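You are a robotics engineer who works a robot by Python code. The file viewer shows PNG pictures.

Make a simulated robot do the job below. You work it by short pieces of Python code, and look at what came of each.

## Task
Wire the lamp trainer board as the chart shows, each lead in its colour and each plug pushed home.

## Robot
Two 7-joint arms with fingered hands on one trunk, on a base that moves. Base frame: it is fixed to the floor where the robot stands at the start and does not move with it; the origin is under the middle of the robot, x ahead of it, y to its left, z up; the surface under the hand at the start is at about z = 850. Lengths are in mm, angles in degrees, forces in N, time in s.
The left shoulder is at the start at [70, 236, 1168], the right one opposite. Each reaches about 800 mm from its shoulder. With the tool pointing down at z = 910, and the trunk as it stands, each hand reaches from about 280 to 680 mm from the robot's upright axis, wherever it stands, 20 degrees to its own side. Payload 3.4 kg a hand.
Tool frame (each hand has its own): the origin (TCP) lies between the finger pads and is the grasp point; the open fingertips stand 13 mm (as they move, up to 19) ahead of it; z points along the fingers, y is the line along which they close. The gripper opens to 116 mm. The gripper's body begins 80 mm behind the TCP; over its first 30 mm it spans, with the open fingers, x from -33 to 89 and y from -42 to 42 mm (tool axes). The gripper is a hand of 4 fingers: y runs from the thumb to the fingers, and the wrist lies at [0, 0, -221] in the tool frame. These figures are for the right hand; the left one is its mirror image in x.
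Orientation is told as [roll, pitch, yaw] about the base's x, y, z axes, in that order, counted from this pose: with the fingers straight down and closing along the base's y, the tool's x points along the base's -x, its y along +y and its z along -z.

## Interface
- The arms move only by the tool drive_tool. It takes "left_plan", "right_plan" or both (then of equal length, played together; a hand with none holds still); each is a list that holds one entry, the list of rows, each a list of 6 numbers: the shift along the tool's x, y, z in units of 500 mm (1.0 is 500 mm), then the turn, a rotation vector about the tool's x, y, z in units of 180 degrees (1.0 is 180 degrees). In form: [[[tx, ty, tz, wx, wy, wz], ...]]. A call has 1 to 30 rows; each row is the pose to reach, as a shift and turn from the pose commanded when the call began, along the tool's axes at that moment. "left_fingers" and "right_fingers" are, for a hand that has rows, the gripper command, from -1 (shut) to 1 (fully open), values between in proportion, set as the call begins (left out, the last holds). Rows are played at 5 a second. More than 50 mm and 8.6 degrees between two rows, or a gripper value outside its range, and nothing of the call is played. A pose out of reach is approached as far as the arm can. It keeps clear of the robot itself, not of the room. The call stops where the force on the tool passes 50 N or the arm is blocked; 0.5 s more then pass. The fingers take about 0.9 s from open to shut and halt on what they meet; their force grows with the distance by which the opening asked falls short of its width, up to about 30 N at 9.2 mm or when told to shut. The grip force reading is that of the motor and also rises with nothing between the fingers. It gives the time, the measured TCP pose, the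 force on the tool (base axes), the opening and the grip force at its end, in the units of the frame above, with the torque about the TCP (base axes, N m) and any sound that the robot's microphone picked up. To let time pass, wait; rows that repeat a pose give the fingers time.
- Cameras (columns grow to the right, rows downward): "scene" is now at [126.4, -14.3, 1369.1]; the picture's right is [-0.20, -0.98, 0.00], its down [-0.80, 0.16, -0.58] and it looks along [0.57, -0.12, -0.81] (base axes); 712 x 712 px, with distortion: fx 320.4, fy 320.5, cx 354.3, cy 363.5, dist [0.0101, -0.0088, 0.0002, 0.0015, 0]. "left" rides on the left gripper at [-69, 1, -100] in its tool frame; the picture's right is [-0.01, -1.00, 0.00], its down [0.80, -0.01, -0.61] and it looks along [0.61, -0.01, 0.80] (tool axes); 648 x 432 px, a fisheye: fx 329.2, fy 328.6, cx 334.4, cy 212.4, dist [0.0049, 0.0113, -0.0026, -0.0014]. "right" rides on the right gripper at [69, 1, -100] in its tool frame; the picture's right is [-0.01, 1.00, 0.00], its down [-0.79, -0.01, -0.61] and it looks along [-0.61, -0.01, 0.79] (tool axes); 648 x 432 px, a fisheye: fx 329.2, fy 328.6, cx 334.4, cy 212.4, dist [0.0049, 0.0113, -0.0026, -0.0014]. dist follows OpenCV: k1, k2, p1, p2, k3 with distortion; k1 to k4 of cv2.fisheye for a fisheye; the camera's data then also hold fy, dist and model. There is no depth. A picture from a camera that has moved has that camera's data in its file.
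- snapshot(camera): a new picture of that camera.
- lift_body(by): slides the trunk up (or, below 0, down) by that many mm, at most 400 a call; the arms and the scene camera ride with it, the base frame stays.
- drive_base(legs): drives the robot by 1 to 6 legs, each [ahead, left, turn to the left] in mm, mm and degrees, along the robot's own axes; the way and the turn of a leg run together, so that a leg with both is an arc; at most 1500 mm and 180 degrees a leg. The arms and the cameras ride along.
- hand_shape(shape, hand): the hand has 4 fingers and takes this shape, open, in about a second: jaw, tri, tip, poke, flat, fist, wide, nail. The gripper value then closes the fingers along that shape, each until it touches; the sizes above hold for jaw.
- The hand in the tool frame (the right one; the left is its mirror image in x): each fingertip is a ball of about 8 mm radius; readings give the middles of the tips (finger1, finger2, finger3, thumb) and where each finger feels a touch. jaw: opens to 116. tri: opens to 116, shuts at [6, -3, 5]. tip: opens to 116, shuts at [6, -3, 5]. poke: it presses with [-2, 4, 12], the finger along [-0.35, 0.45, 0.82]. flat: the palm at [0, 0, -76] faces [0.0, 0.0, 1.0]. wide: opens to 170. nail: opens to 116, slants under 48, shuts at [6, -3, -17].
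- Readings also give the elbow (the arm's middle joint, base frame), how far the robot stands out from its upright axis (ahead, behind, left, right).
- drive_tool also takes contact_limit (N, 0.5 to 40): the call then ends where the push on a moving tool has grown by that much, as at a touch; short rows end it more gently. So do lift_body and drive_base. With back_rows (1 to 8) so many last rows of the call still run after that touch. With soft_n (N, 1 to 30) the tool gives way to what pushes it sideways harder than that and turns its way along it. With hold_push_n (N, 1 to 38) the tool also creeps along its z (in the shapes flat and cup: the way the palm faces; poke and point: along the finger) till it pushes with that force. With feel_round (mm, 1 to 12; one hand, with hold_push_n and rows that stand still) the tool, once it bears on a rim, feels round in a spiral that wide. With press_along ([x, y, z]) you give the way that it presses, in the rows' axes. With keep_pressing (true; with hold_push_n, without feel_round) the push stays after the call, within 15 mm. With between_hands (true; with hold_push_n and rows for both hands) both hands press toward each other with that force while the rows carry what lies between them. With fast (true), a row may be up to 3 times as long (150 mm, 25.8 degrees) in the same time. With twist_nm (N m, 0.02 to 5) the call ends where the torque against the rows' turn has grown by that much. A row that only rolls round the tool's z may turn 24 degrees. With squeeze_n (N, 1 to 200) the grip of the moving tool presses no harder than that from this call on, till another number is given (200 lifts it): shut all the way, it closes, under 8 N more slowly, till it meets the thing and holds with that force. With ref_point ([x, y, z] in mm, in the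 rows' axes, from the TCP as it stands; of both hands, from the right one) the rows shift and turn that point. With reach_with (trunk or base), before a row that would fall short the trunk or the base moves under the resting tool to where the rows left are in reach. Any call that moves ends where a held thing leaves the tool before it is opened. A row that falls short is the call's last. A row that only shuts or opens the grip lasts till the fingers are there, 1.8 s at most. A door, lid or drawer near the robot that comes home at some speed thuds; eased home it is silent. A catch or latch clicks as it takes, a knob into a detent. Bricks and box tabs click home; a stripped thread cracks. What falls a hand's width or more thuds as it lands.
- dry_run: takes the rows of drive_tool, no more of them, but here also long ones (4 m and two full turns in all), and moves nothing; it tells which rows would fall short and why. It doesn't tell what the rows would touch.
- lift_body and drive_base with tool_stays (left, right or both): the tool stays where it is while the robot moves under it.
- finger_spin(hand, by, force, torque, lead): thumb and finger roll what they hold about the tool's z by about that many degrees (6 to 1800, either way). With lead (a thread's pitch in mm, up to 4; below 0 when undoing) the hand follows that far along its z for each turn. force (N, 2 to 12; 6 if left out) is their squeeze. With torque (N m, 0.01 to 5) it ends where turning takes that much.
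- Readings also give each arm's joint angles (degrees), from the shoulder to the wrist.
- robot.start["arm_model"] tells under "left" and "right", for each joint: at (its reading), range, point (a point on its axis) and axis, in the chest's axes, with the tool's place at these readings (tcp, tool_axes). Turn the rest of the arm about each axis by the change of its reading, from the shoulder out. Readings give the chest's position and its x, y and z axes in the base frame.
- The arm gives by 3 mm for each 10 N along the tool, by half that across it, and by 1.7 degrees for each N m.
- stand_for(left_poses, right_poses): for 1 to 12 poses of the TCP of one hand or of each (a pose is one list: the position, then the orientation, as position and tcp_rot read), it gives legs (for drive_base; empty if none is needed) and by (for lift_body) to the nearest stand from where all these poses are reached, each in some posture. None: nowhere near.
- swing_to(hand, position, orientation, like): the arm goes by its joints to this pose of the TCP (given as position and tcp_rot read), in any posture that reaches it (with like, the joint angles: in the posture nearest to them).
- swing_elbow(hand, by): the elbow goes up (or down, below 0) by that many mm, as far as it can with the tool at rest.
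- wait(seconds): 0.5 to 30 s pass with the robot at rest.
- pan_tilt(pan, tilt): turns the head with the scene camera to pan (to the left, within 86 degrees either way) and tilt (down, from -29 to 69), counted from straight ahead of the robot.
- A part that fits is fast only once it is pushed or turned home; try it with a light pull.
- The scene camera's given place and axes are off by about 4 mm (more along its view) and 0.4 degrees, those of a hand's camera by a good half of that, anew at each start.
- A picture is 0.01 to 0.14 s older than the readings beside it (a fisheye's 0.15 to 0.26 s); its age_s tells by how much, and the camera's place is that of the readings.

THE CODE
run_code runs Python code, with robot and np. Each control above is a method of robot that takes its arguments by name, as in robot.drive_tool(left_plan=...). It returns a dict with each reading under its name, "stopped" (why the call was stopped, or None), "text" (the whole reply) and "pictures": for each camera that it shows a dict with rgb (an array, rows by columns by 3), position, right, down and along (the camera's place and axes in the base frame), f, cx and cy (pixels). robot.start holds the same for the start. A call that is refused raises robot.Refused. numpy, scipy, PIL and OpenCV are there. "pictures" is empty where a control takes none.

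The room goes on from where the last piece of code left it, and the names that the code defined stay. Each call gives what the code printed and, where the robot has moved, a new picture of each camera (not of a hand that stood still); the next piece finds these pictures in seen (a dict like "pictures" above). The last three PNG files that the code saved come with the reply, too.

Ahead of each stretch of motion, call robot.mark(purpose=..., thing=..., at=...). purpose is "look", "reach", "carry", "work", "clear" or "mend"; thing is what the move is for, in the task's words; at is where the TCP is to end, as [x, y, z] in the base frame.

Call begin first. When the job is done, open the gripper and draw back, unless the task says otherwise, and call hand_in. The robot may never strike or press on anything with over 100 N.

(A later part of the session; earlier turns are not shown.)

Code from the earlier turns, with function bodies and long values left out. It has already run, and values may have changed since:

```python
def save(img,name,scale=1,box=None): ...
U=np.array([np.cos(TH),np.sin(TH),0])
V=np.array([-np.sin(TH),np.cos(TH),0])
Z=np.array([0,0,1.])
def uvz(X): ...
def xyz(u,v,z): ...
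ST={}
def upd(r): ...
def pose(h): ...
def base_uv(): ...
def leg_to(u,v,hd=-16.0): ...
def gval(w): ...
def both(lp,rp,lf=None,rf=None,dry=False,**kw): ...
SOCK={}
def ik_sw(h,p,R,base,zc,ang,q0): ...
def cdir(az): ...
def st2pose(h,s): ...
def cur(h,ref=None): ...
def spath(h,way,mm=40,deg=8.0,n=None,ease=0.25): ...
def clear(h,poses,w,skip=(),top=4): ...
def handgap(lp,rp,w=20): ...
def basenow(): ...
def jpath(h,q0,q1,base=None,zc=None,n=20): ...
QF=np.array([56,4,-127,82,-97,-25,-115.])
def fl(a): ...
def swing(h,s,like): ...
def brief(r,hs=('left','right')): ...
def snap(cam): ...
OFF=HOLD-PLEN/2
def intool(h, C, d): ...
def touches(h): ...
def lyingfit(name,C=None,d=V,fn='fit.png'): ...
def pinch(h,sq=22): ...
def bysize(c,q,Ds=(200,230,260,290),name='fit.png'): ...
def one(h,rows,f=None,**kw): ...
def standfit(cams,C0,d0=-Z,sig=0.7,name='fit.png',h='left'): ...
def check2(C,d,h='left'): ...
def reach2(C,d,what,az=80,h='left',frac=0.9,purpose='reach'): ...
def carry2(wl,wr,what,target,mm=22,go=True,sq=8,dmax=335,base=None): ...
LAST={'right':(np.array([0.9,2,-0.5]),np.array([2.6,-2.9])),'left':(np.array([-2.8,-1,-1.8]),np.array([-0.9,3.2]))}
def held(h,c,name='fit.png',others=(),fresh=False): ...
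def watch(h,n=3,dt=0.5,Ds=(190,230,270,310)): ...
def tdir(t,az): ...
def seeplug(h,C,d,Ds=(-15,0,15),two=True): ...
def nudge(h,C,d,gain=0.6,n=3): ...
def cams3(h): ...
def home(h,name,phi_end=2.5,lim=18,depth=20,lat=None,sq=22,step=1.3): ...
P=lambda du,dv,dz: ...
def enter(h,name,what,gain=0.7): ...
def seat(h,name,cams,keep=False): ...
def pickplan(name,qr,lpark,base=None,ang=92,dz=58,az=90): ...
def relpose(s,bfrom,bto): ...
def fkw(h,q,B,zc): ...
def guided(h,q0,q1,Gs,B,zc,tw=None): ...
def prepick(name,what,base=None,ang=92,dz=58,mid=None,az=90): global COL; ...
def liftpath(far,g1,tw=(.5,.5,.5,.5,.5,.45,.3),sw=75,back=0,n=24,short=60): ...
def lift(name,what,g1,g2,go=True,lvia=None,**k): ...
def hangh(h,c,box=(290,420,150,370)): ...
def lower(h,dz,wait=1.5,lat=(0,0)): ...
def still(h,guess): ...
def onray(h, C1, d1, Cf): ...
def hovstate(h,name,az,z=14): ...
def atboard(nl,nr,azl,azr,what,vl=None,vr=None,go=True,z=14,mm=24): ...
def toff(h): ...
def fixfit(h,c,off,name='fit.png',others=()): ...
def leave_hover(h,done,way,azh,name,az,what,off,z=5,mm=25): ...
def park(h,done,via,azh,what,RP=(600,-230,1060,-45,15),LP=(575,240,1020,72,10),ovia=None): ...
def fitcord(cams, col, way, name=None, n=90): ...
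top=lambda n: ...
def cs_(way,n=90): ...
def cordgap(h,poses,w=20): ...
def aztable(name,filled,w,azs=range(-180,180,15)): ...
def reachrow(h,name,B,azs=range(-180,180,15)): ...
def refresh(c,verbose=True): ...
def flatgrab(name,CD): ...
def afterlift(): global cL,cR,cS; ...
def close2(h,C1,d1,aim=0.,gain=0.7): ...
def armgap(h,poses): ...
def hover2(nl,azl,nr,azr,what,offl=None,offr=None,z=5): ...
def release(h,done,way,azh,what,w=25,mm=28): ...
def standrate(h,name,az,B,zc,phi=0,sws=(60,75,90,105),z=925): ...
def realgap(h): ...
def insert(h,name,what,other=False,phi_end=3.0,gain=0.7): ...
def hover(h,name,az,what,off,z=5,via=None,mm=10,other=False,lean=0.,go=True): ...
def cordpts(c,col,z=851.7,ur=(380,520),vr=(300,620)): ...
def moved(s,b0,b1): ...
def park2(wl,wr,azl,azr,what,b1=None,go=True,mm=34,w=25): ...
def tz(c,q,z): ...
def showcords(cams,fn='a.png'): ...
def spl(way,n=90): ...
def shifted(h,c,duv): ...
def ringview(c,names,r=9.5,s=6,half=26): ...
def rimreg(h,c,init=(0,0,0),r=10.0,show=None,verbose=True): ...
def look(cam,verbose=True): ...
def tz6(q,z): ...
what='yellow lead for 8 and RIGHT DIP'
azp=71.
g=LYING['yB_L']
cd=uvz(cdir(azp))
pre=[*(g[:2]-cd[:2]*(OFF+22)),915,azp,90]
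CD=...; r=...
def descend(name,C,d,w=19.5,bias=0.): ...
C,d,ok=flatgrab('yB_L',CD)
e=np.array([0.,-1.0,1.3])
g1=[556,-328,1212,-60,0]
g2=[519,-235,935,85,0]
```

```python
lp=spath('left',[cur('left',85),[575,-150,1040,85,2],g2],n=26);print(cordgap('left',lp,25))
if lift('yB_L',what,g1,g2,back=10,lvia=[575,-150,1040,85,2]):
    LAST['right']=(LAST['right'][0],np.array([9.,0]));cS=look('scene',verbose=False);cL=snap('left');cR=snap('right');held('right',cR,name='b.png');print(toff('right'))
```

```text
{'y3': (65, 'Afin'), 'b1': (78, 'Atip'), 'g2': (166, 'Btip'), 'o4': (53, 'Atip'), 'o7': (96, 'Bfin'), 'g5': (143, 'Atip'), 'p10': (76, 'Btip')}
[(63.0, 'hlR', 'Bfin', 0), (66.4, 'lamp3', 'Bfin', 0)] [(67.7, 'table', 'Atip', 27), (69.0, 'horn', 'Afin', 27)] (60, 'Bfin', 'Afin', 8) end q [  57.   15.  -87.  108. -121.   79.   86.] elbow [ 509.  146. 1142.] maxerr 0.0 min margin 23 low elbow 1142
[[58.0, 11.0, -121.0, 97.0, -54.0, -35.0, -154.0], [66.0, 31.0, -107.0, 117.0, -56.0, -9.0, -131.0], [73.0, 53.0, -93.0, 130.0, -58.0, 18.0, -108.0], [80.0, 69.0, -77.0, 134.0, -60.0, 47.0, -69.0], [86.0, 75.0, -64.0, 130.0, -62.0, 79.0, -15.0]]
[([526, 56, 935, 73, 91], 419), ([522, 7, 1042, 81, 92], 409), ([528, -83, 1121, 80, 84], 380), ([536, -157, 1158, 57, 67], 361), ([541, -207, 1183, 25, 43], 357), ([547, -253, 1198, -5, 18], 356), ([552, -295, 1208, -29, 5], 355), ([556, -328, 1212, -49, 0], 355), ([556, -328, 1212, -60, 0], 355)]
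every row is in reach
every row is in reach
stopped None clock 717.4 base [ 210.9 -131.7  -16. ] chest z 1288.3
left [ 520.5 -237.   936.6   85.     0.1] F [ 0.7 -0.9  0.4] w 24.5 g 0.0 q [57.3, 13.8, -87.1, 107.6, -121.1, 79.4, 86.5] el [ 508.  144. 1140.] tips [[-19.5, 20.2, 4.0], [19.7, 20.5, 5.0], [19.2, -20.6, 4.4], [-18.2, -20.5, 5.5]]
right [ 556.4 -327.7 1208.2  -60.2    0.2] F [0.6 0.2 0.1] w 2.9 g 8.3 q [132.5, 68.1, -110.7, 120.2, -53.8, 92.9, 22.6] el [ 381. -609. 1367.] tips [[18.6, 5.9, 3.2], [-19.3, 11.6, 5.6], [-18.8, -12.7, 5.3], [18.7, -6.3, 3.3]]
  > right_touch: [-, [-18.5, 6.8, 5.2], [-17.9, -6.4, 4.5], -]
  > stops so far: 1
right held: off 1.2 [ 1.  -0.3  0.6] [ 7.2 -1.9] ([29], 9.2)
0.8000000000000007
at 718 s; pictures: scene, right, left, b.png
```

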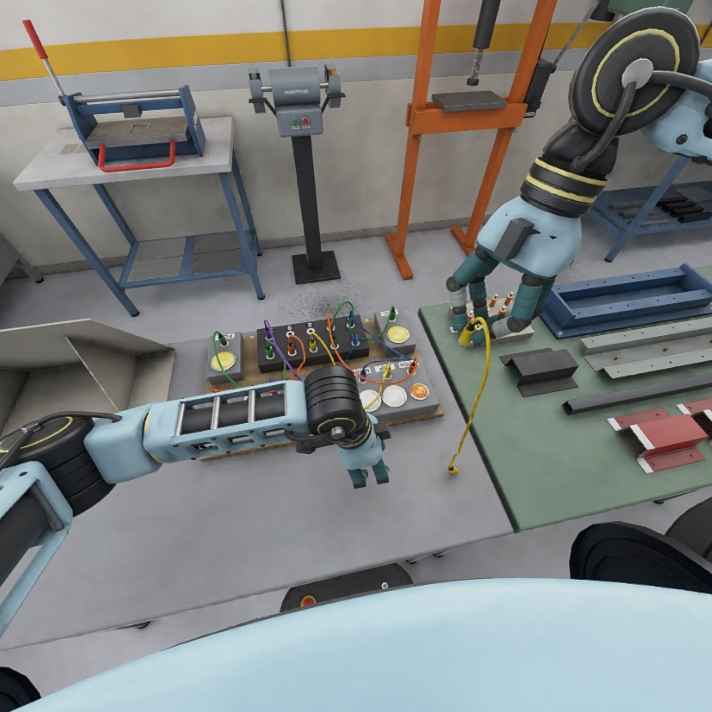

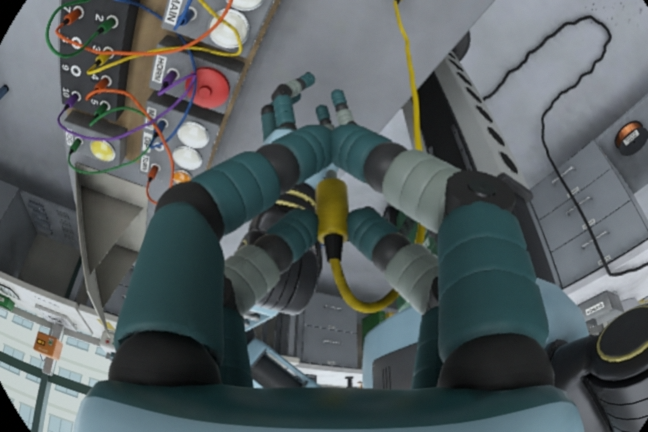

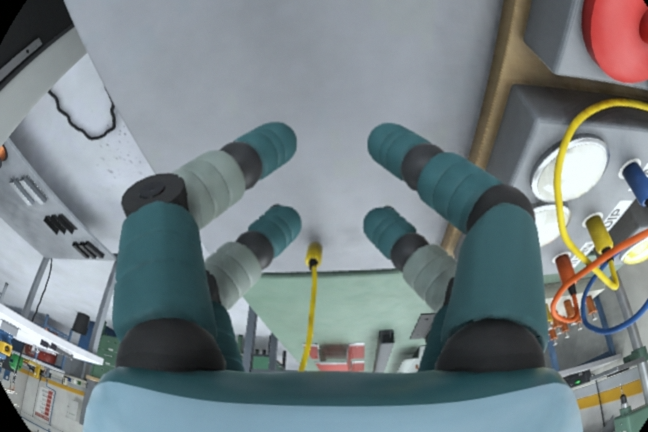

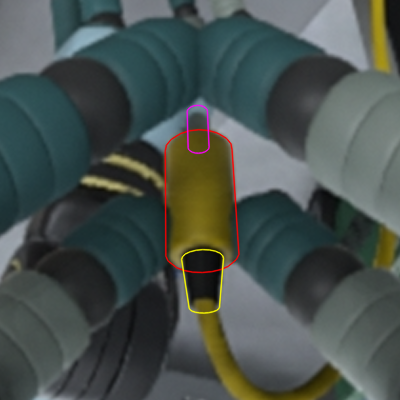

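```python
p,R=pose('right');z0=cur('right',-60)[2];robot.mark(purpose='carry',thing=what,at=fl(p+Z*(1231-z0)))
r=one('right',[(p+Z*(z-z0),R) for z in (1213,1217,1220,1222,1223.5,1225,1226.5,1228,1229.5,1231,1231)]);print(cur('right',-60),touches('right'))
o=afterlift()
```

```text
[ 556.3 -329.2 1231.6  -60.2    0.2] [None, array([-18.4,   7.3,   4.7]), array([-18.3,  -7.1,   4.2]), None]
right held: off 1.0 [ 0.7 -0.3  1. ] [ 7.3 -1.7] ([29], 12.6)
[ 506.4 -341.   875.3] [ -0.4  13.6 -99.1] ([38], 6.6)
tip [ 506.3 -337.9  853. ]
[ 511.4 -331.9  875.9] [  2.1  12.9 -99.1] ([38], 9.3)
tip [ 511.9 -329.1  853.6]
at 720 s; pictures: scene, right, b.png, fit.png
```

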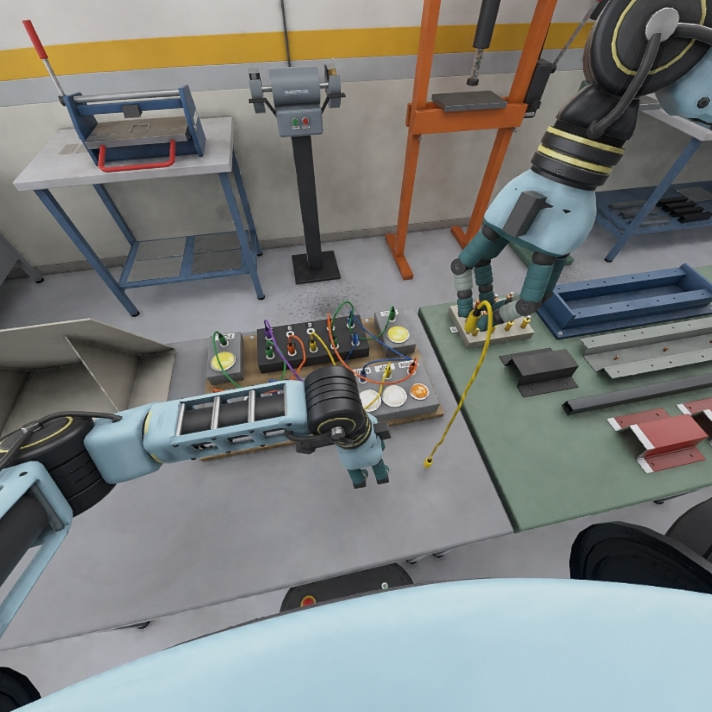

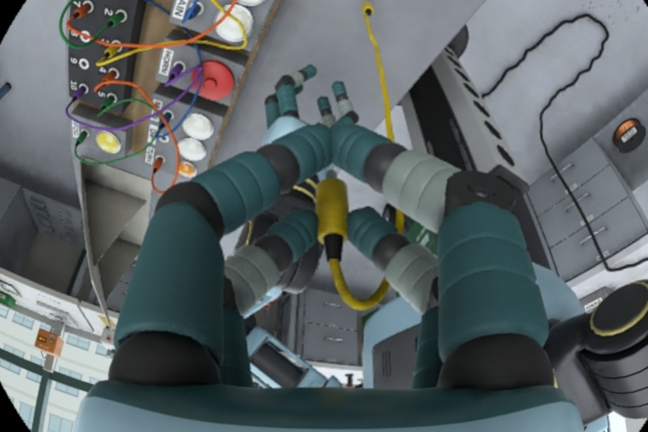

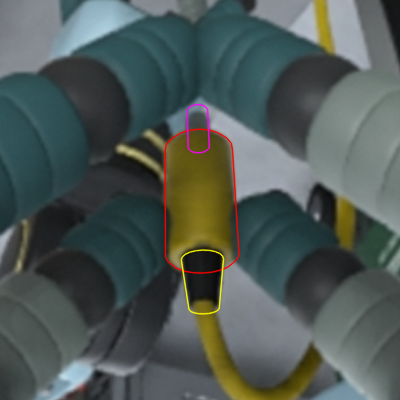

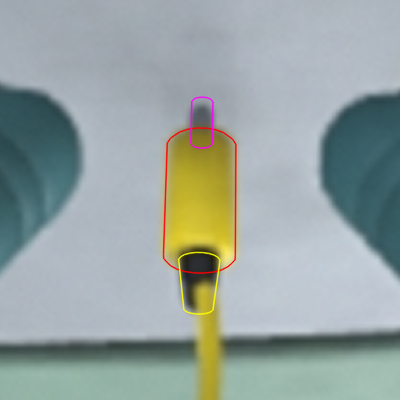

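```python
p,R=pose('right');r=one('right',[(p-Z*z,R) for z in (2.5,4.5,6,6.8,6.8)]);print(cur('right',-60),touches('right'));upd(robot.wait(seconds=1.5))
cL,cS,q,mv=still('left',xyz(510,-328,872));print(mv)
C,d=bysize(cL,q,name=None);Cf,df=standfit([cL,cS],C,d)
```

```text
[ 555.6 -327.9 1224.1  -60.2    0.2] [None, array([-19.4,   6.8,   4.8]), array([-18.3,  -7. ,   5.8]), None]
723.6 [[330.6, 226.4], [330.6, 226.4]]
0.0
[ 510.3 -333.7  868.3] [  2.6  11.7 -99.3] ([41], 12.1)
plug [ 510.5 -331.7  869.9] lean [1.5 4.8] tip z 847.5 ([41, 27], 27.2)
at 724 s; pictures: scene, right, fit.png
```

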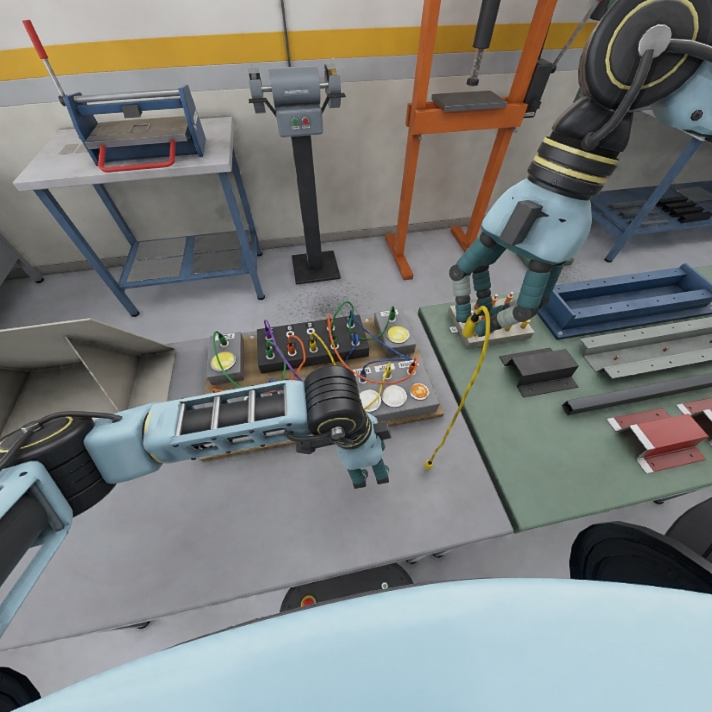

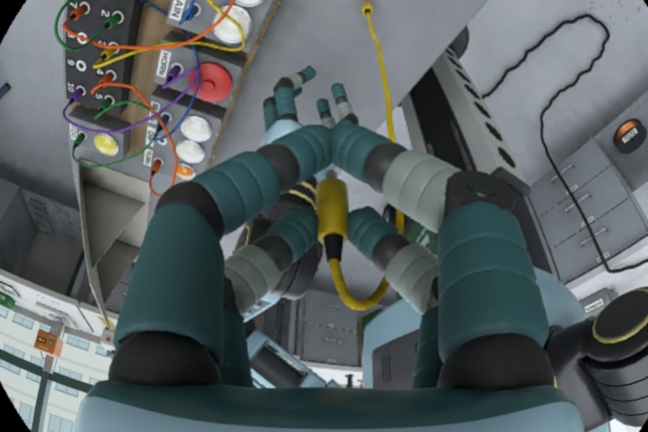

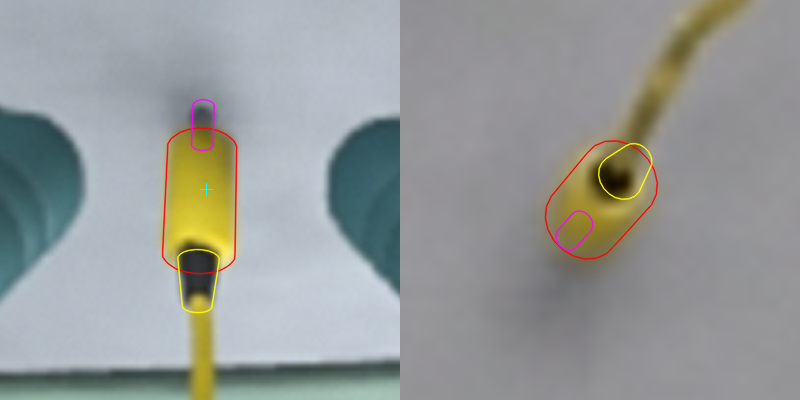

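```python
Cf,df=standfit([cL,cS],Cf,df,sig=0.2,name=None)
C1,d1=reach2(Cf,df,what,az=85,frac=0.8)
C1,d1=check2(C1,d1)
```

```text
plug [ 510.5 -331.7  870. ] lean [1.4 4.6] tip z 847.6 ([41, 27], 34.9)
7 [(12.1, 'table', 'Atip', 6), (47.9, 'hlL', 'Afin', 3), (54.0, 'lamp-242', 'Afin', 2)]
stopped None clock 725.3 base [ 210.9 -131.7  -16. ] chest z 1288.8
left [ 511.8 -331.3  876.6   84.8    3.6] F [ 1.1 -0.1 -0.7] w 24.5 g 0.0 q [53.4, -9.1, -92.8, 79.6, -126.0, 75.5, 85.1] el [ 491.   37. 1130.] tips [[-19.5, 20.2, 4.0], [19.7, 20.5, 5.0], [19.2, -20.6, 4.4], [-18.2, -20.5, 5.5]]
  > right_touch: [-, [-19.2, 7.4, 4.6], [-18.2, -7.0, 5.3], -]
  > stops so far: 1
plug [ 511.2 -331.1  872.1] lean [1.  2.1] tip z 849.6 ([43], 13.4)
in hand [-0.8  0.3 -1.6] [-1.5  0. ] | by table height [-0.6  0.3 -1.7] | by size [-0.9  0.3 -1.5] | by first view [-1.9  1.   0.5]
plug [ 511.2 -331.   872.2] lean [1. 2.] tip z 849.7 ([43], 13.1)
in hand [-0.7  0.3 -1.7] [-1.6  0. ] | by table height [-0.6  0.3 -1.7] | by size [-0.7  0.3 -1.7] | by first view [-0.8  0.3 -1.6]
at 725 s; pictures: scene, left, fit.png
```

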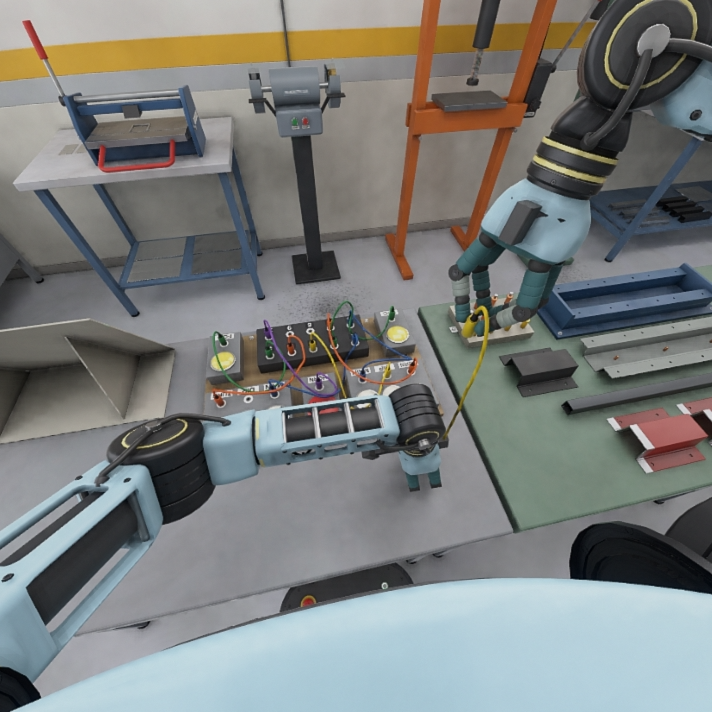

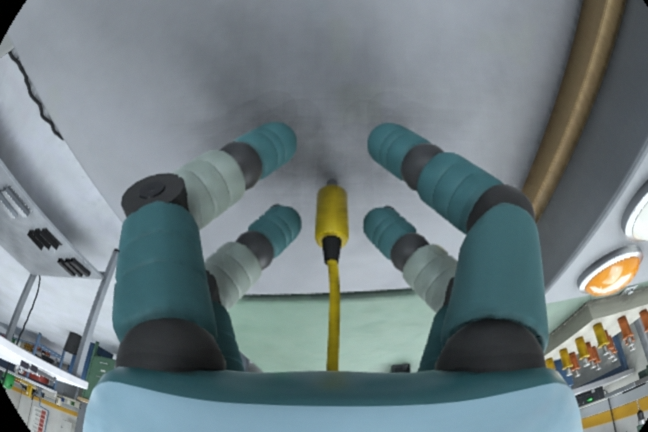

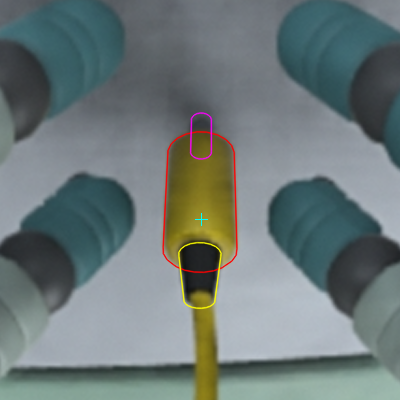

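```python
cL=close2('left',C1,d1,aim=-0.3,gain=0.95);print(toff('left'),toff('right'))
```

```text
stopped None clock 726.7 base [ 210.9 -131.7  -16. ] chest z 1288.8
left [ 512.  -332.1  879.2   84.8    3.5] F [-0.8  0.3 -0.7] w 0.5 g 6.1 q [53.5, -9.3, -92.7, 79.6, -126.0, 75.6, 85.2] el [ 494.   35. 1132.] tips [[-18.7, 9.1, 4.7], [19.3, 12.0, 4.7], [19.1, -14.2, 3.8], [-17.6, -3.8, 5.1]]
  > left_mean force: [-0.03, -0.12, -0.08]
  > left_touch: [-, [18.5, 5.2, 4.3], [16.7, -8.0, 3.9], -]
  > right_mean force: [0.1, -0.17, -0.4]
  > right_touch: [-, [-19.8, 7.8, 4.7], [-17.7, -6.9, 4.6], -]
  > stops so far: 1
left held: off 2.1 [ 1.8 -1.2 -0. ] [2.3 3.7] ([34], 18.7)
1.3999999999999986 0.25
at 727 s; pictures: scene, left, a.png
```

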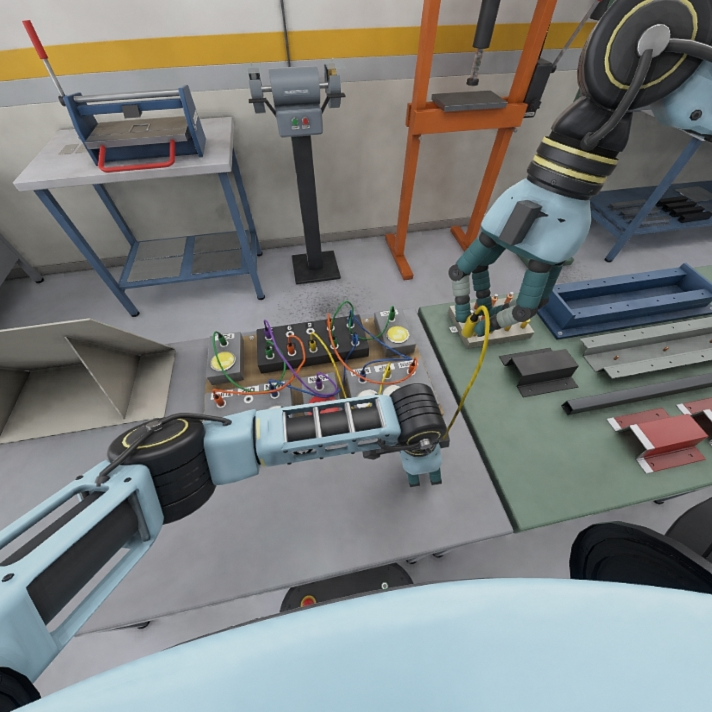

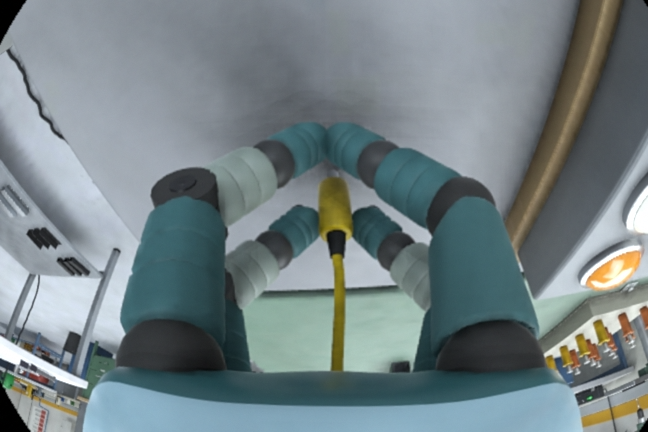

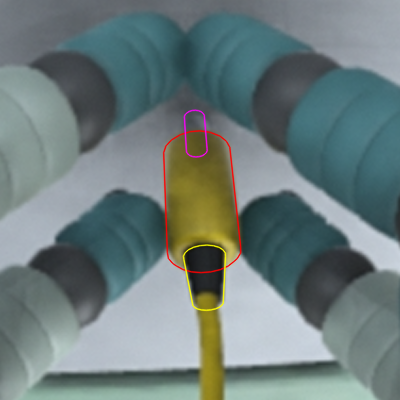

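```python
zc=1289
for B in [(325,-20,8),(325,0,12),(325,-30,14),(325,20,15),(325,-60,10)]:
    print(B)
    for az in (15,30): print('  R8',az,standrate('right','8',az,B,zc,phi=-7,sws=(60,90)))
    for az in (0,10): print('  LRD',az,standrate('left','RDIP',az,B,zc,phi=-2,sws=(60,90)))
for azl in (-15,-8,0,8,15,90):
  l=st2pose('left',[*SOCK['RDIP'][:2],918,azl,3]);print('L',azl,{k:v for k,v in cordgap('left',[l],14).items() if v[0]<40},clear('left',[l],22,top=4))
  print('   ',[(azr,handgap([l],[st2pose('right',[*SOCK['8'][:2],925,azr,-7])])) for azr in(15,30)])
for azr in (-30,0,15,22,30,45): r=st2pose('right',[*SOCK['8'][:2],918,azr,3]);print('R',azr,{k:v for k,v in cordgap('right',[r],14).items() if v[0]<40},clear('right',[r],22,top=4))
```

```text
(325, -20, 8)
  R8 15 far
  R8 30 [(60, 13, 24, 290), (90, 19, 24, 290)]
  LRD 0 [(60, 15, 69, 53), (90, 26, 69, 57)]
  LRD 10 [(60, 17, 72, 45), (90, 29, 72, 49)]
(325, 0, 12)
  R8 15 [(60, 10, 41, 316), (90, 20, 41, 316)]
  R8 30 [(60, 9, 45, 291), (90, 19, 45, 291)]
  LRD 0 [(60, 15, 59, 63), (90, 15, 59, 65)]
  LRD 10 [(60, 18, 62, 53), (90, 18, 62, 56)]
(325, -30, 14)
  R8 15 [(60, 10, 43, 316), (90, 20, 43, 316)]
  R8 30 [(60, 9, 45, 291), (90, 19, 45, 291)]
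  LRD 0 [(60, 16, 61, 68), (90, 18, 61, 70)]
  LRD 10 [(60, 17, 64, 59), (90, 21, 64, 61)]
(325, 20, 15)
  R8 15 [(60, 8, 51, 316), (90, 20, 51, 316)]
  R8 30 [(60, 7, 54, 291), (90, 19, 54, 291)]
  LRD 0 [(60, 5, 47, 73), (90, 5, 47, 75)]
  LRD 10 [(60, 8, 52, 61), (90, 8, 52, 64)]
(325, -60, 10)
  R8 15 far
  R8 30 far
  LRD 0 [(60, 14, 73, 62), (90, 30, 73, 63)]
  LRD 10 [(60, 16, 75, 54), (90, 33, 75, 56)]
L -15 {'b1': (3, 'Bfin'), 'o4': (16, 'Bfin'), 'g5': (6, 'Afin'), 'p10': (13, 'cam')} [(1.1, 'hlR', 'Atip', 0), (4.6, 'plugRMAIN', 'Bfin', 0), (13.4, 'plugRTURN', 'Bfin', 0), (22.5, 'lamp3', 'Btip', 0)]
    [(15, (73, 'cam', 'Bfin', 0)), (30, (67, 'cam', 'Bfin', 0))]
L -8 {'b1': (3, 'Bfin'), 'o4': (11, 'Bfin'), 'g5': (1, 'Afin'), 'p10': (25, 'cam')} [(1.5, 'hlR', 'Atip', 0), (4.5, 'plugRMAIN', 'Bfin', 0), (9.6, 'plugRTURN', 'Bfin', 0), (24.7, 'lamp3', 'Btip', 0)]
    [(15, (82, 'cam', 'Bfin', 0)), (30, (76, 'cam', 'Bfin', 0))]
L 0 {'b1': (6, 'Bfin'), 'o4': (6, 'Bfin'), 'g5': (-6, 'Afin'), 'p10': (34, 'Aprox')} [(2.8, 'hlR', 'Atip', 0), (6.2, 'plugRMAIN', 'Bfin', 0), (6.3, 'plugRTURN', 'Bfin', 0), (26.9, 'lamp3', 'Btip', 0)]
    [(15, (94, 'cam', 'Bfin', 0)), (30, (88, 'wrist', 'wrist', 0))]
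L 8 {'b1': (10, 'Bfin'), 'o4': (0, 'Bfin'), 'g5': (-8, 'Afin'), 'p10': (39, 'Aprox')} [(1.5, 'hlR', 'Atip', 0), (4.5, 'plugRTURN', 'Bfin', 0), (9.5, 'plugRMAIN', 'Bfin', 0), (24.4, 'lamp3', 'Btip', 0)]
    [(15, (107, 'cam', 'Bfin', 0)), (30, (93, 'wrist', 'wrist', 0))]
L 15 {'b1': (15, 'Bfin'), 'o4': (-4, 'Bfin'), 'g5': (-4, 'Afin')} [(1.1, 'hlR', 'Atip', 0), (4.6, 'plugRTURN', 'Bfin', 0), (13.3, 'plugRMAIN', 'Bfin', 0), (22.2, 'lamp3', 'Btip', 0)]
    [(15, (113, 'Afin', 'Bfin', 0)), (30, (98, 'wrist', 'wrist', 0))]
L 90 {'o4': (-7, 'Bprox'), 'g5': (-2, 'Btip')} [(1.1, 'hlR', 'Atip', 0), (6.1, 'lamp58', 'Afin', 0), (6.8, 'lamp3', 'Btip', 0), (11.1, 'plugRTURN', 'Atip', 0)]
    [(15, (146, 'Bfin', 'Bfin', 0)), (30, (138, 'Bfin', 'Bfin', 0))]
R -30 {'g2': (32, 'Bfin'), 'o7': (-5, 'Bfin')} [(1.1, 'fuse', 'Atip', 0), (5.1, 'plug7', 'Afin', 0), (28.4, 'plug6', 'Afin', 0), (33.1, 'plug2', 'Bfin', 0)]
R 0 {'o7': (5, 'Bfin')} [(2.0, 'plug7', 'Bfin', 0), (3.0, 'fuse', 'Atip', 0), (36.1, 'plate', 'Atip', 0), (44.2, 'plug6', 'Bfin', 0)]
R 15 {'o7': (14, 'Bfin')} [(1.1, 'fuse', 'Atip', 0), (9.7, 'plug7', 'Bfin', 0), (36.1, 'plate', 'Atip', 0), (41.2, 'plug3', 'Btip', 0)]
R 22 {'o4': (39, 'Bfin'), 'o7': (18, 'Bfin'), 'p10': (38, 'Afin')} [(1.1, 'fuse', 'Atip', 0), (13.7, 'plug7', 'Bfin', 0), (35.3, 'plug10', 'Afin', 0), (36.1, 'plate', 'Atip', 0)]
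R 30 {'o4': (33, 'Bfin'), 'o7': (23, 'Bfin'), 'p10': (30, 'Afin')} [(1.1, 'fuse', 'Atip', 0), (17.3, 'plug7', 'Bfin', 0), (28.6, 'plug10', 'Afin', 0), (33.1, 'plug4', 'Bfin', 0)]
R 45 {'y3': (37, 'Bfin'), 'o4': (24, 'Bfin'), 'o7': (30, 'Bfin'), 'p10': (22, 'Afin')} [(1.1, 'fuse', 'Atip', 0), (22.2, 'plug10', 'Afin', 0), (23.9, 'plug7', 'Bfin', 0), (24.9, 'plug4', 'Bfin', 0)]
at 727 s; pictures: none, as the robot has not moved
```

```python
for azr in (-36,-32,-28,-24):
    print(azr,[[c[0] for c in clear('right',[st2pose('right',[*SOCK['8'][:2],z,azr,ph])],w,top=9) if c[1]=='plug7'] for z,ph,w in((935,-7,10),(926,-7,10),(922,-2,10),(917,3,10),(917,3,25))])
for B in [(325,-30,10),(325,-20,8),(325,-15,10)]:
    print(B,standrate('right','8',-30,B,zc,phi=-7,sws=(60,90)),standrate('left','RDIP',3,B,zc,phi=-2,sws=(60,90)))
print(handgap([st2pose('left',[*SOCK['RDIP'][:2],925,3,-2])],[st2pose('right',[*SOCK['8'][:2],925,-30,-7])]))
wl=[[518,-305,935,84,2],[535,-220,1035,62,1],[552,-135,1115,30,0]]
wr=[[557,-334,1232,-59,-1],[572,-340,1190,-53,-4],[600,-345,1128,-45,-7]]
carry2(wl,wr,what,'8',go=False)
b0=np.array(base_uv());b1=np.array([325,-20,-6.])
for h,s in(('left',wl[-1]),('right',wr[-1])):
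    ps=[st2pose(h,moved(s,b0,b0+(b1-b0)*t)) for t in np.linspace(0,1,20)];print(h,moved(s,b0,b1),clear(h,ps,14,top=2))
```

```text
-36 [[5.9], [4.3], [3.5], [2.0], [-0.5]]
-32 [[9.4], [7.5], [6.7], [5.2], [2.7]]
-28 [[12.4], [6.4], [6.2], [6.0], [4.9]]
-24 [[11.9], [5.8], [5.1], [4.5], [2.7]]
(325, -30, 10) [(60, 17, 47, 381), (90, 29, 47, 381)] [(60, 16, 69, 56), (90, 25, 69, 59)]
(325, -20, 8) [(60, 18, 42, 381), (90, 28, 42, 381)] [(60, 16, 70, 51), (90, 27, 70, 55)]
(325, -15, 10) [(60, 17, 48, 381), (90, 28, 48, 381)] [(60, 16, 66, 55), (90, 22, 66, 58)]
(126, 'cam', 'Bfin', 0)
17 [342, 325, 309, 292, 275, 256, 238, 222, 208, 198, 191, 188, 190, 197, 208, 215, 215] (59, 'wrist', 'Btip', 4) [(42.1, 'table', 'Atip', 0), (59.7, 'hlL', 'Afin', 0)] [(174.3, 'plugLTURN', 'Atip', 15), (183.7, 'plugLDIP', 'Atip', 15)]
end q [ 74.  21. -66. 106. -86. 105.  24.] elbow [ 538.  180. 1227.] maxerr 0.0 min margin 10 low elbow 1132
end q [ 117.   61. -115.  105.  -56.   87.   -5.] elbow [ 425. -595. 1348.] maxerr 0.0 min margin 19 low elbow 1348
every row is in reach
NOT MOVED
left [ 661.5   36.  1115.    40.     0. ] [(88.5, 'chart', 'cam', 19), (152.4, 'plugRTURN', 'Atip', 19)]
right [ 745.3 -162.5 1128.   -35.    -7. ] [(161.2, 'plugLMAIN', 'Atip', 13), (161.4, 'plugLDIP', 'Atip', 7)]
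at 727 s; pictures: scene
```

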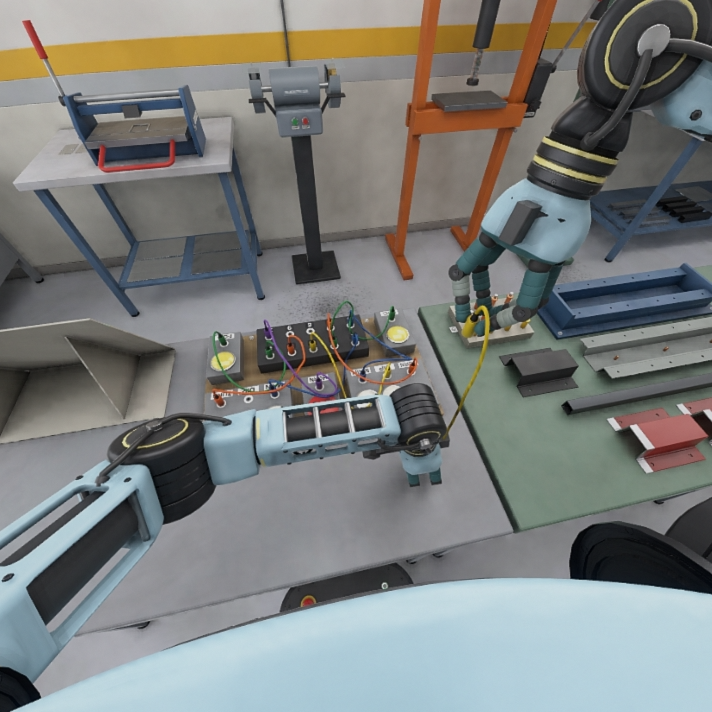

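```python
wl=[[518,-305,935,84,2],[535,-225,1035,58,2],[552,-145,1110,22,3]]
wr=[[557,-334,1232,-59,-1],[572,-344,1190,-53,-4],[600,-352,1128,-45,-7]]
if carry2(wl,wr,what,'8',base=(324,-20,-6)):
    cR=look('right');cL=look('left');cS=look('scene');held('right',cR,name='a.png');held('left',cL,name='b.png');print(toff('left'),toff('right'))
```

```text
17 [342, 325, 307, 290, 271, 250, 231, 215, 202, 194, 189, 188, 191, 197, 207, 213, 213] (58, 'wrist', 'Btip', 4) [(42.8, 'table', 'Atip', 0), (60.1, 'hlL', 'Afin', 0)] [(174.6, 'plugLTURN', 'Atip', 14), (185.9, 'plugLDIP', 'Atip', 14)]
end q [ 75.  18. -69. 104. -88. 106.  18.] elbow [ 544.  161. 1233.] maxerr 0.0 min margin 9 low elbow 1132
end q [ 117.   62. -115.  105.  -56.   88.   -6.] elbow [ 422. -597. 1347.] maxerr 0.0 min margin 19 low elbow 1347
every row is in reach
stopped None clock 733.3 base [330.  -11.5  -6.3] chest z 1287.6
left [ 667.    27.  1109.3   32.3    2.9] F [-0.2  0.8  0. ] w 0.8 g 7.8 q [81.8, 18.7, -75.1, 103.6, -83.1, 100.2, 18.1] el [ 605.  335. 1260.] tips [[-18.9, 8.3, 3.9], [19.6, 11.2, 3.9], [18.9, -13.0, 3.4], [-17.5, -3.4, 3.7]]
right [ 745.9 -169.8 1126.1  -34.8   -7.2] F [ 0.1 -0.6 -0.2] w 2.9 g 8.7 q [117.2, 63.1, -115.4, 106.0, -56.7, 88.5, -6.2] el [ 612. -440. 1346.] tips [[18.6, 5.9, 3.2], [-19.3, 11.6, 5.6], [-18.8, -12.7, 5.3], [18.7, -6.3, 3.3]]
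  > left_touch: [-, [18.1, 5.2, 4.0], [17.1, -8.1, 3.2], -]
  > right_touch: [-, [-18.5, 6.4, 5.7], [-17.8, -7.2, 4.4], -]
  > stops so far: 1
right few rim points
left few rim points
scene reg ['8', '9'] [-0.   0.1 -0. ] [0.01, 0.0, 0.0] res 0.0
right held: off 1.3 [ 0.7 -0.3  0.9] [ 6.5 -1.1] ([29], 9.6)
left held: off 2.1 [ 2.1 -1.  -0. ] [8.1 0.2] ([28], 10.6)
1.3999999999999986 0.8500000000000014
at 733 s; pictures: scene, right, left, a.png, b.png
```

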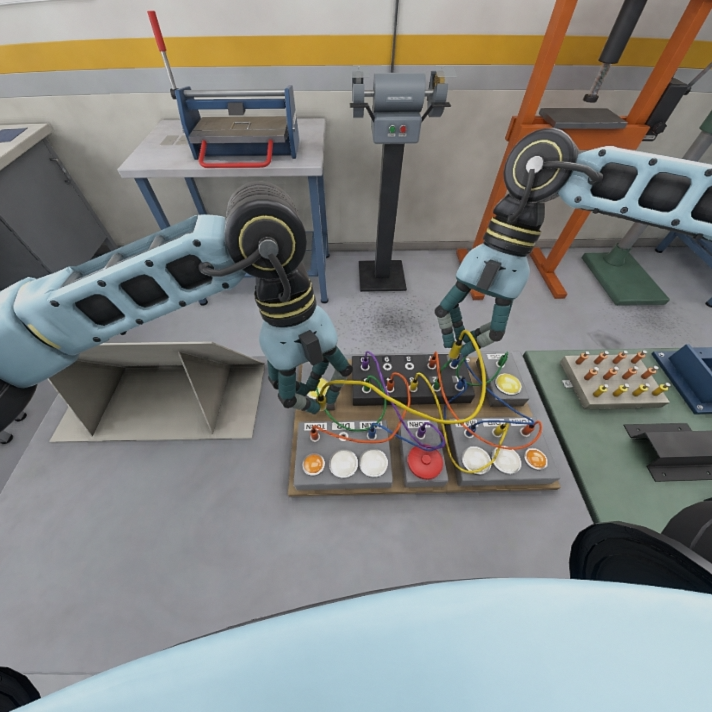

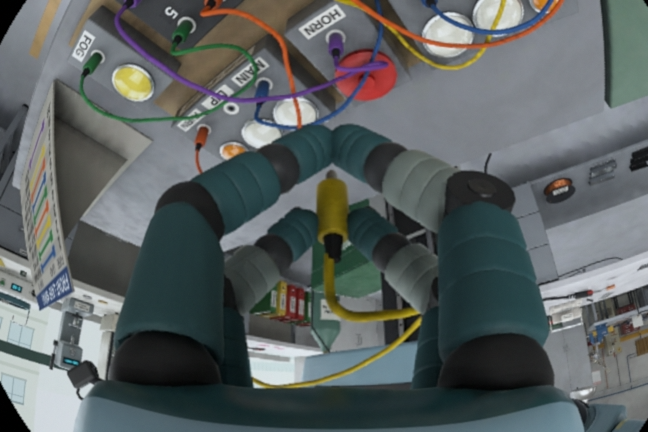

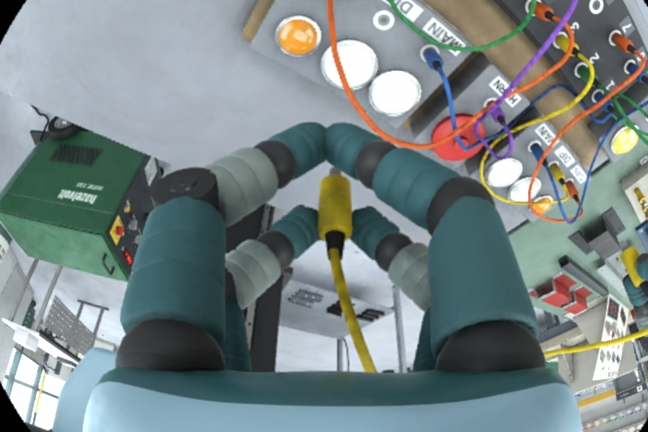

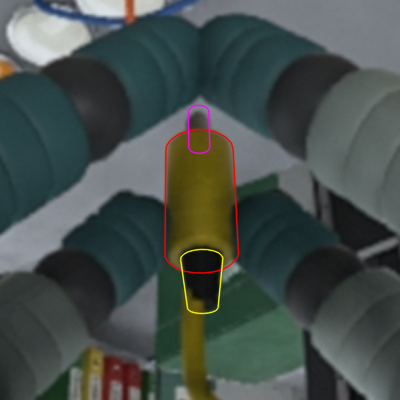

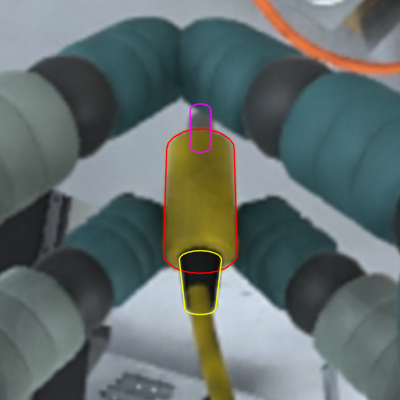

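```python
cR=snap('right');cL=snap('left');held('right',cR,name=None);held('left',cL,name=None)
azl,azr=2,-29
hl=hovstate('left','RDIP',azl,14);hr=hovstate('right','8',azr,14);print(hl,hr)
vl=[[698,10,1085,12,-3],[710,3,1025,2,-6],np.r_[hl[:3]+[2,0,35],hl[3:]]]
vr=[[825,-152,1100,-31,-6],[874,-145,1035,-29,-5],np.r_[hr[:3]+[3,2,35],hr[3:]]]
atboard('RDIP','8',azl,azr,what,vl,vr,go=False,mm=18)
lp=spath('left',[cur('left',30)]+vl+[hl],mm=10);rp=spath('right',[cur('right',-30)]+vr+[hr],mm=10);print(cordgap('left',lp,14),cordgap('right',rp,14),armgap('left',lp))
```

```text
right held: off 1.3 [ 0.6 -0.3  1. ] [ 6.5 -1.2] ([28], 7.0)
left held: off 2.1 [ 2.1 -1.  -0. ] [8.2 0.2] ([28], 9.9)
[705.6   3.5 944.2   2.   -6.7] [ 871.5 -147.7  944.9  -29.    -5. ]
[705.6   3.5 944.2   2.   -6.7] [ 871.5 -147.7  944.9  -29.    -5. ]
17 [209, 206, 205, 204, 205, 208, 211, 215, 219, 221, 221, 222, 223, 224, 224, 224, 224] (114, 'cam', 'Bfin', 9) [(20.4, 'plugRTURN', 'Bfin', 14), (21.2, 'hlR', 'Atip', 15)] [(12.2, 'plug7', 'Afin', 15), (22.9, 'fuse', 'Atip', 15)]
end q [ 69.  -1. -88.  64. -91.  95. -32.] elbow [ 618.  242. 1194.] maxerr 0.0 min margin 12 low elbow 1194
end q [  88.   33. -117.   57.  -58.   77.  -35.] elbow [ 700. -316. 1267.] maxerr 0.0 min margin 26 low elbow 1267
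every row is in reach
NOT MOVED
{'y3': (107, 'Afin'), 'b1': (21, 'Bfin'), 'g2': (152, 'Afin'), 'o4': (13, 'Bfin'), 'o7': (147, 'Afin'), 'g5': (0, 'Atip'), 'p10': (27, 'Afin')} {'y3': (42, 'Btip'), 'b1': (77, 'Bfin'), 'g2': (38, 'Bfin'), 'o4': (64, 'Btip'), 'o7': (6, 'Bfin'), 'g5': (88, 'Btip'), 'p10': (69, 'Bfin')} 51
at 733 s; pictures: scene
```

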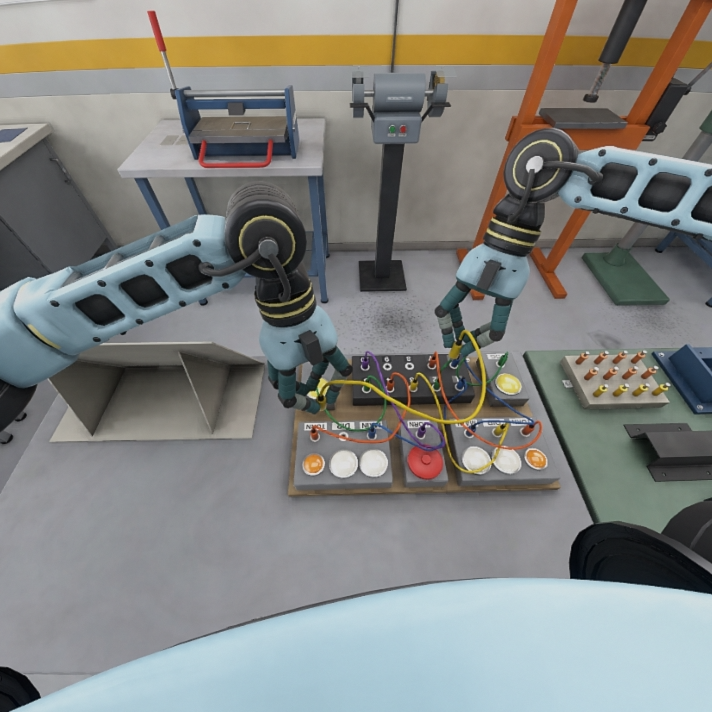

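```python
out=atboard('RDIP','8',azl,azr,what,vl,vr,mm=18)
if out: cL,cR,cS=out;save(cS['rgb'],'s.png',5,(280,290,510,490));print(toff('left'),toff('right'),realgap('left'))
```

```text
[705.6   3.5 944.2   2.   -6.7] [ 871.5 -147.7  944.9  -29.    -5. ]
17 [209, 206, 205, 204, 205, 208, 211, 215, 219, 221, 221, 222, 223, 224, 224, 224, 224] (114, 'cam', 'Bfin', 9) [(20.4, 'plugRTURN', 'Bfin', 14), (21.2, 'hlR', 'Atip', 15)] [(12.2, 'plug7', 'Afin', 15), (22.9, 'fuse', 'Atip', 15)]
end q [ 69.  -1. -88.  64. -91.  95. -32.] elbow [ 618.  242. 1194.] maxerr 0.0 min margin 12 low elbow 1194
end q [  88.   33. -117.   57.  -58.   77.  -35.] elbow [ 700. -316. 1267.] maxerr 0.0 min margin 26 low elbow 1267
every row is in reach
stopped None clock 737.1 base [330.  -11.5  -6.3] chest z 1292.0
left [705.8   2.4 941.6   2.   -6.7] F [-0.  -0.3 -0.6] w 0.7 g 8.1 q [70.7, -1.2, -90.9, 63.6, -88.9, 92.7, -32.6] el [ 614.  243. 1204.] tips [[-18.9, 8.3, 3.9], [19.6, 11.2, 3.9], [18.9, -13.0, 3.4], [-17.5, -3.4, 3.7]]
right [ 870.2 -149.3  944.   -29.    -5. ] F [-0.2 -0.3 -0.6] w 2.9 g 8.0 q [86.5, 33.8, -113.6, 58.0, -60.8, 77.2, -34.2] el [ 695. -320. 1265.] tips [[18.6, 5.9, 3.2], [-19.3, 11.6, 5.6], [-18.8, -12.7, 5.3], [18.7, -6.3, 3.3]]
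  > left_touch: [-, [16.7, 4.9, 4.0], [16.5, -7.9, 2.9], -]
  > right_touch: [-, [-18.8, 6.6, 4.7], [-17.4, -7.1, 4.5], -]
  > stops so far: 1
left rim reg [-0.6  0.1  0.8] sd [0.1 0.1 0.1] {'RTURN': 10, 'RMAIN': 11, 'HORN': 34} med res 0.23
right rim reg [-1.6 -0.8  2.2] sd [0.1 0.1 0.1] {'1': 30, '6': 32, '7': 29, '3': 22, '5': 21} med res 0.33
scene reg ['8', '9'] [0.1 0.2 0. ] [0.01, -0.01, 0.01] res 0.0
left multi [ 4.1 -1.1 -1.5] [6.3 0.6] ([32, 11], 22.8)
tip - socket [-0.3  0.7 14.4] lean [-0.6  0.6]
right multi [ 2.9 -0.4 -0.9] [ 5.5 -0.9] ([27, 0], 14.8)
tip - socket [-0.6 -1.8 16. ] lean [0.8 0.5]
2.3999999999999986 0.8999999999999986 (55, array([ 805.,    8., 1146.]), array([ 614.,  243., 1204.]))
at 737 s; pictures: scene, right, left, a.png, b.png, s.png
```

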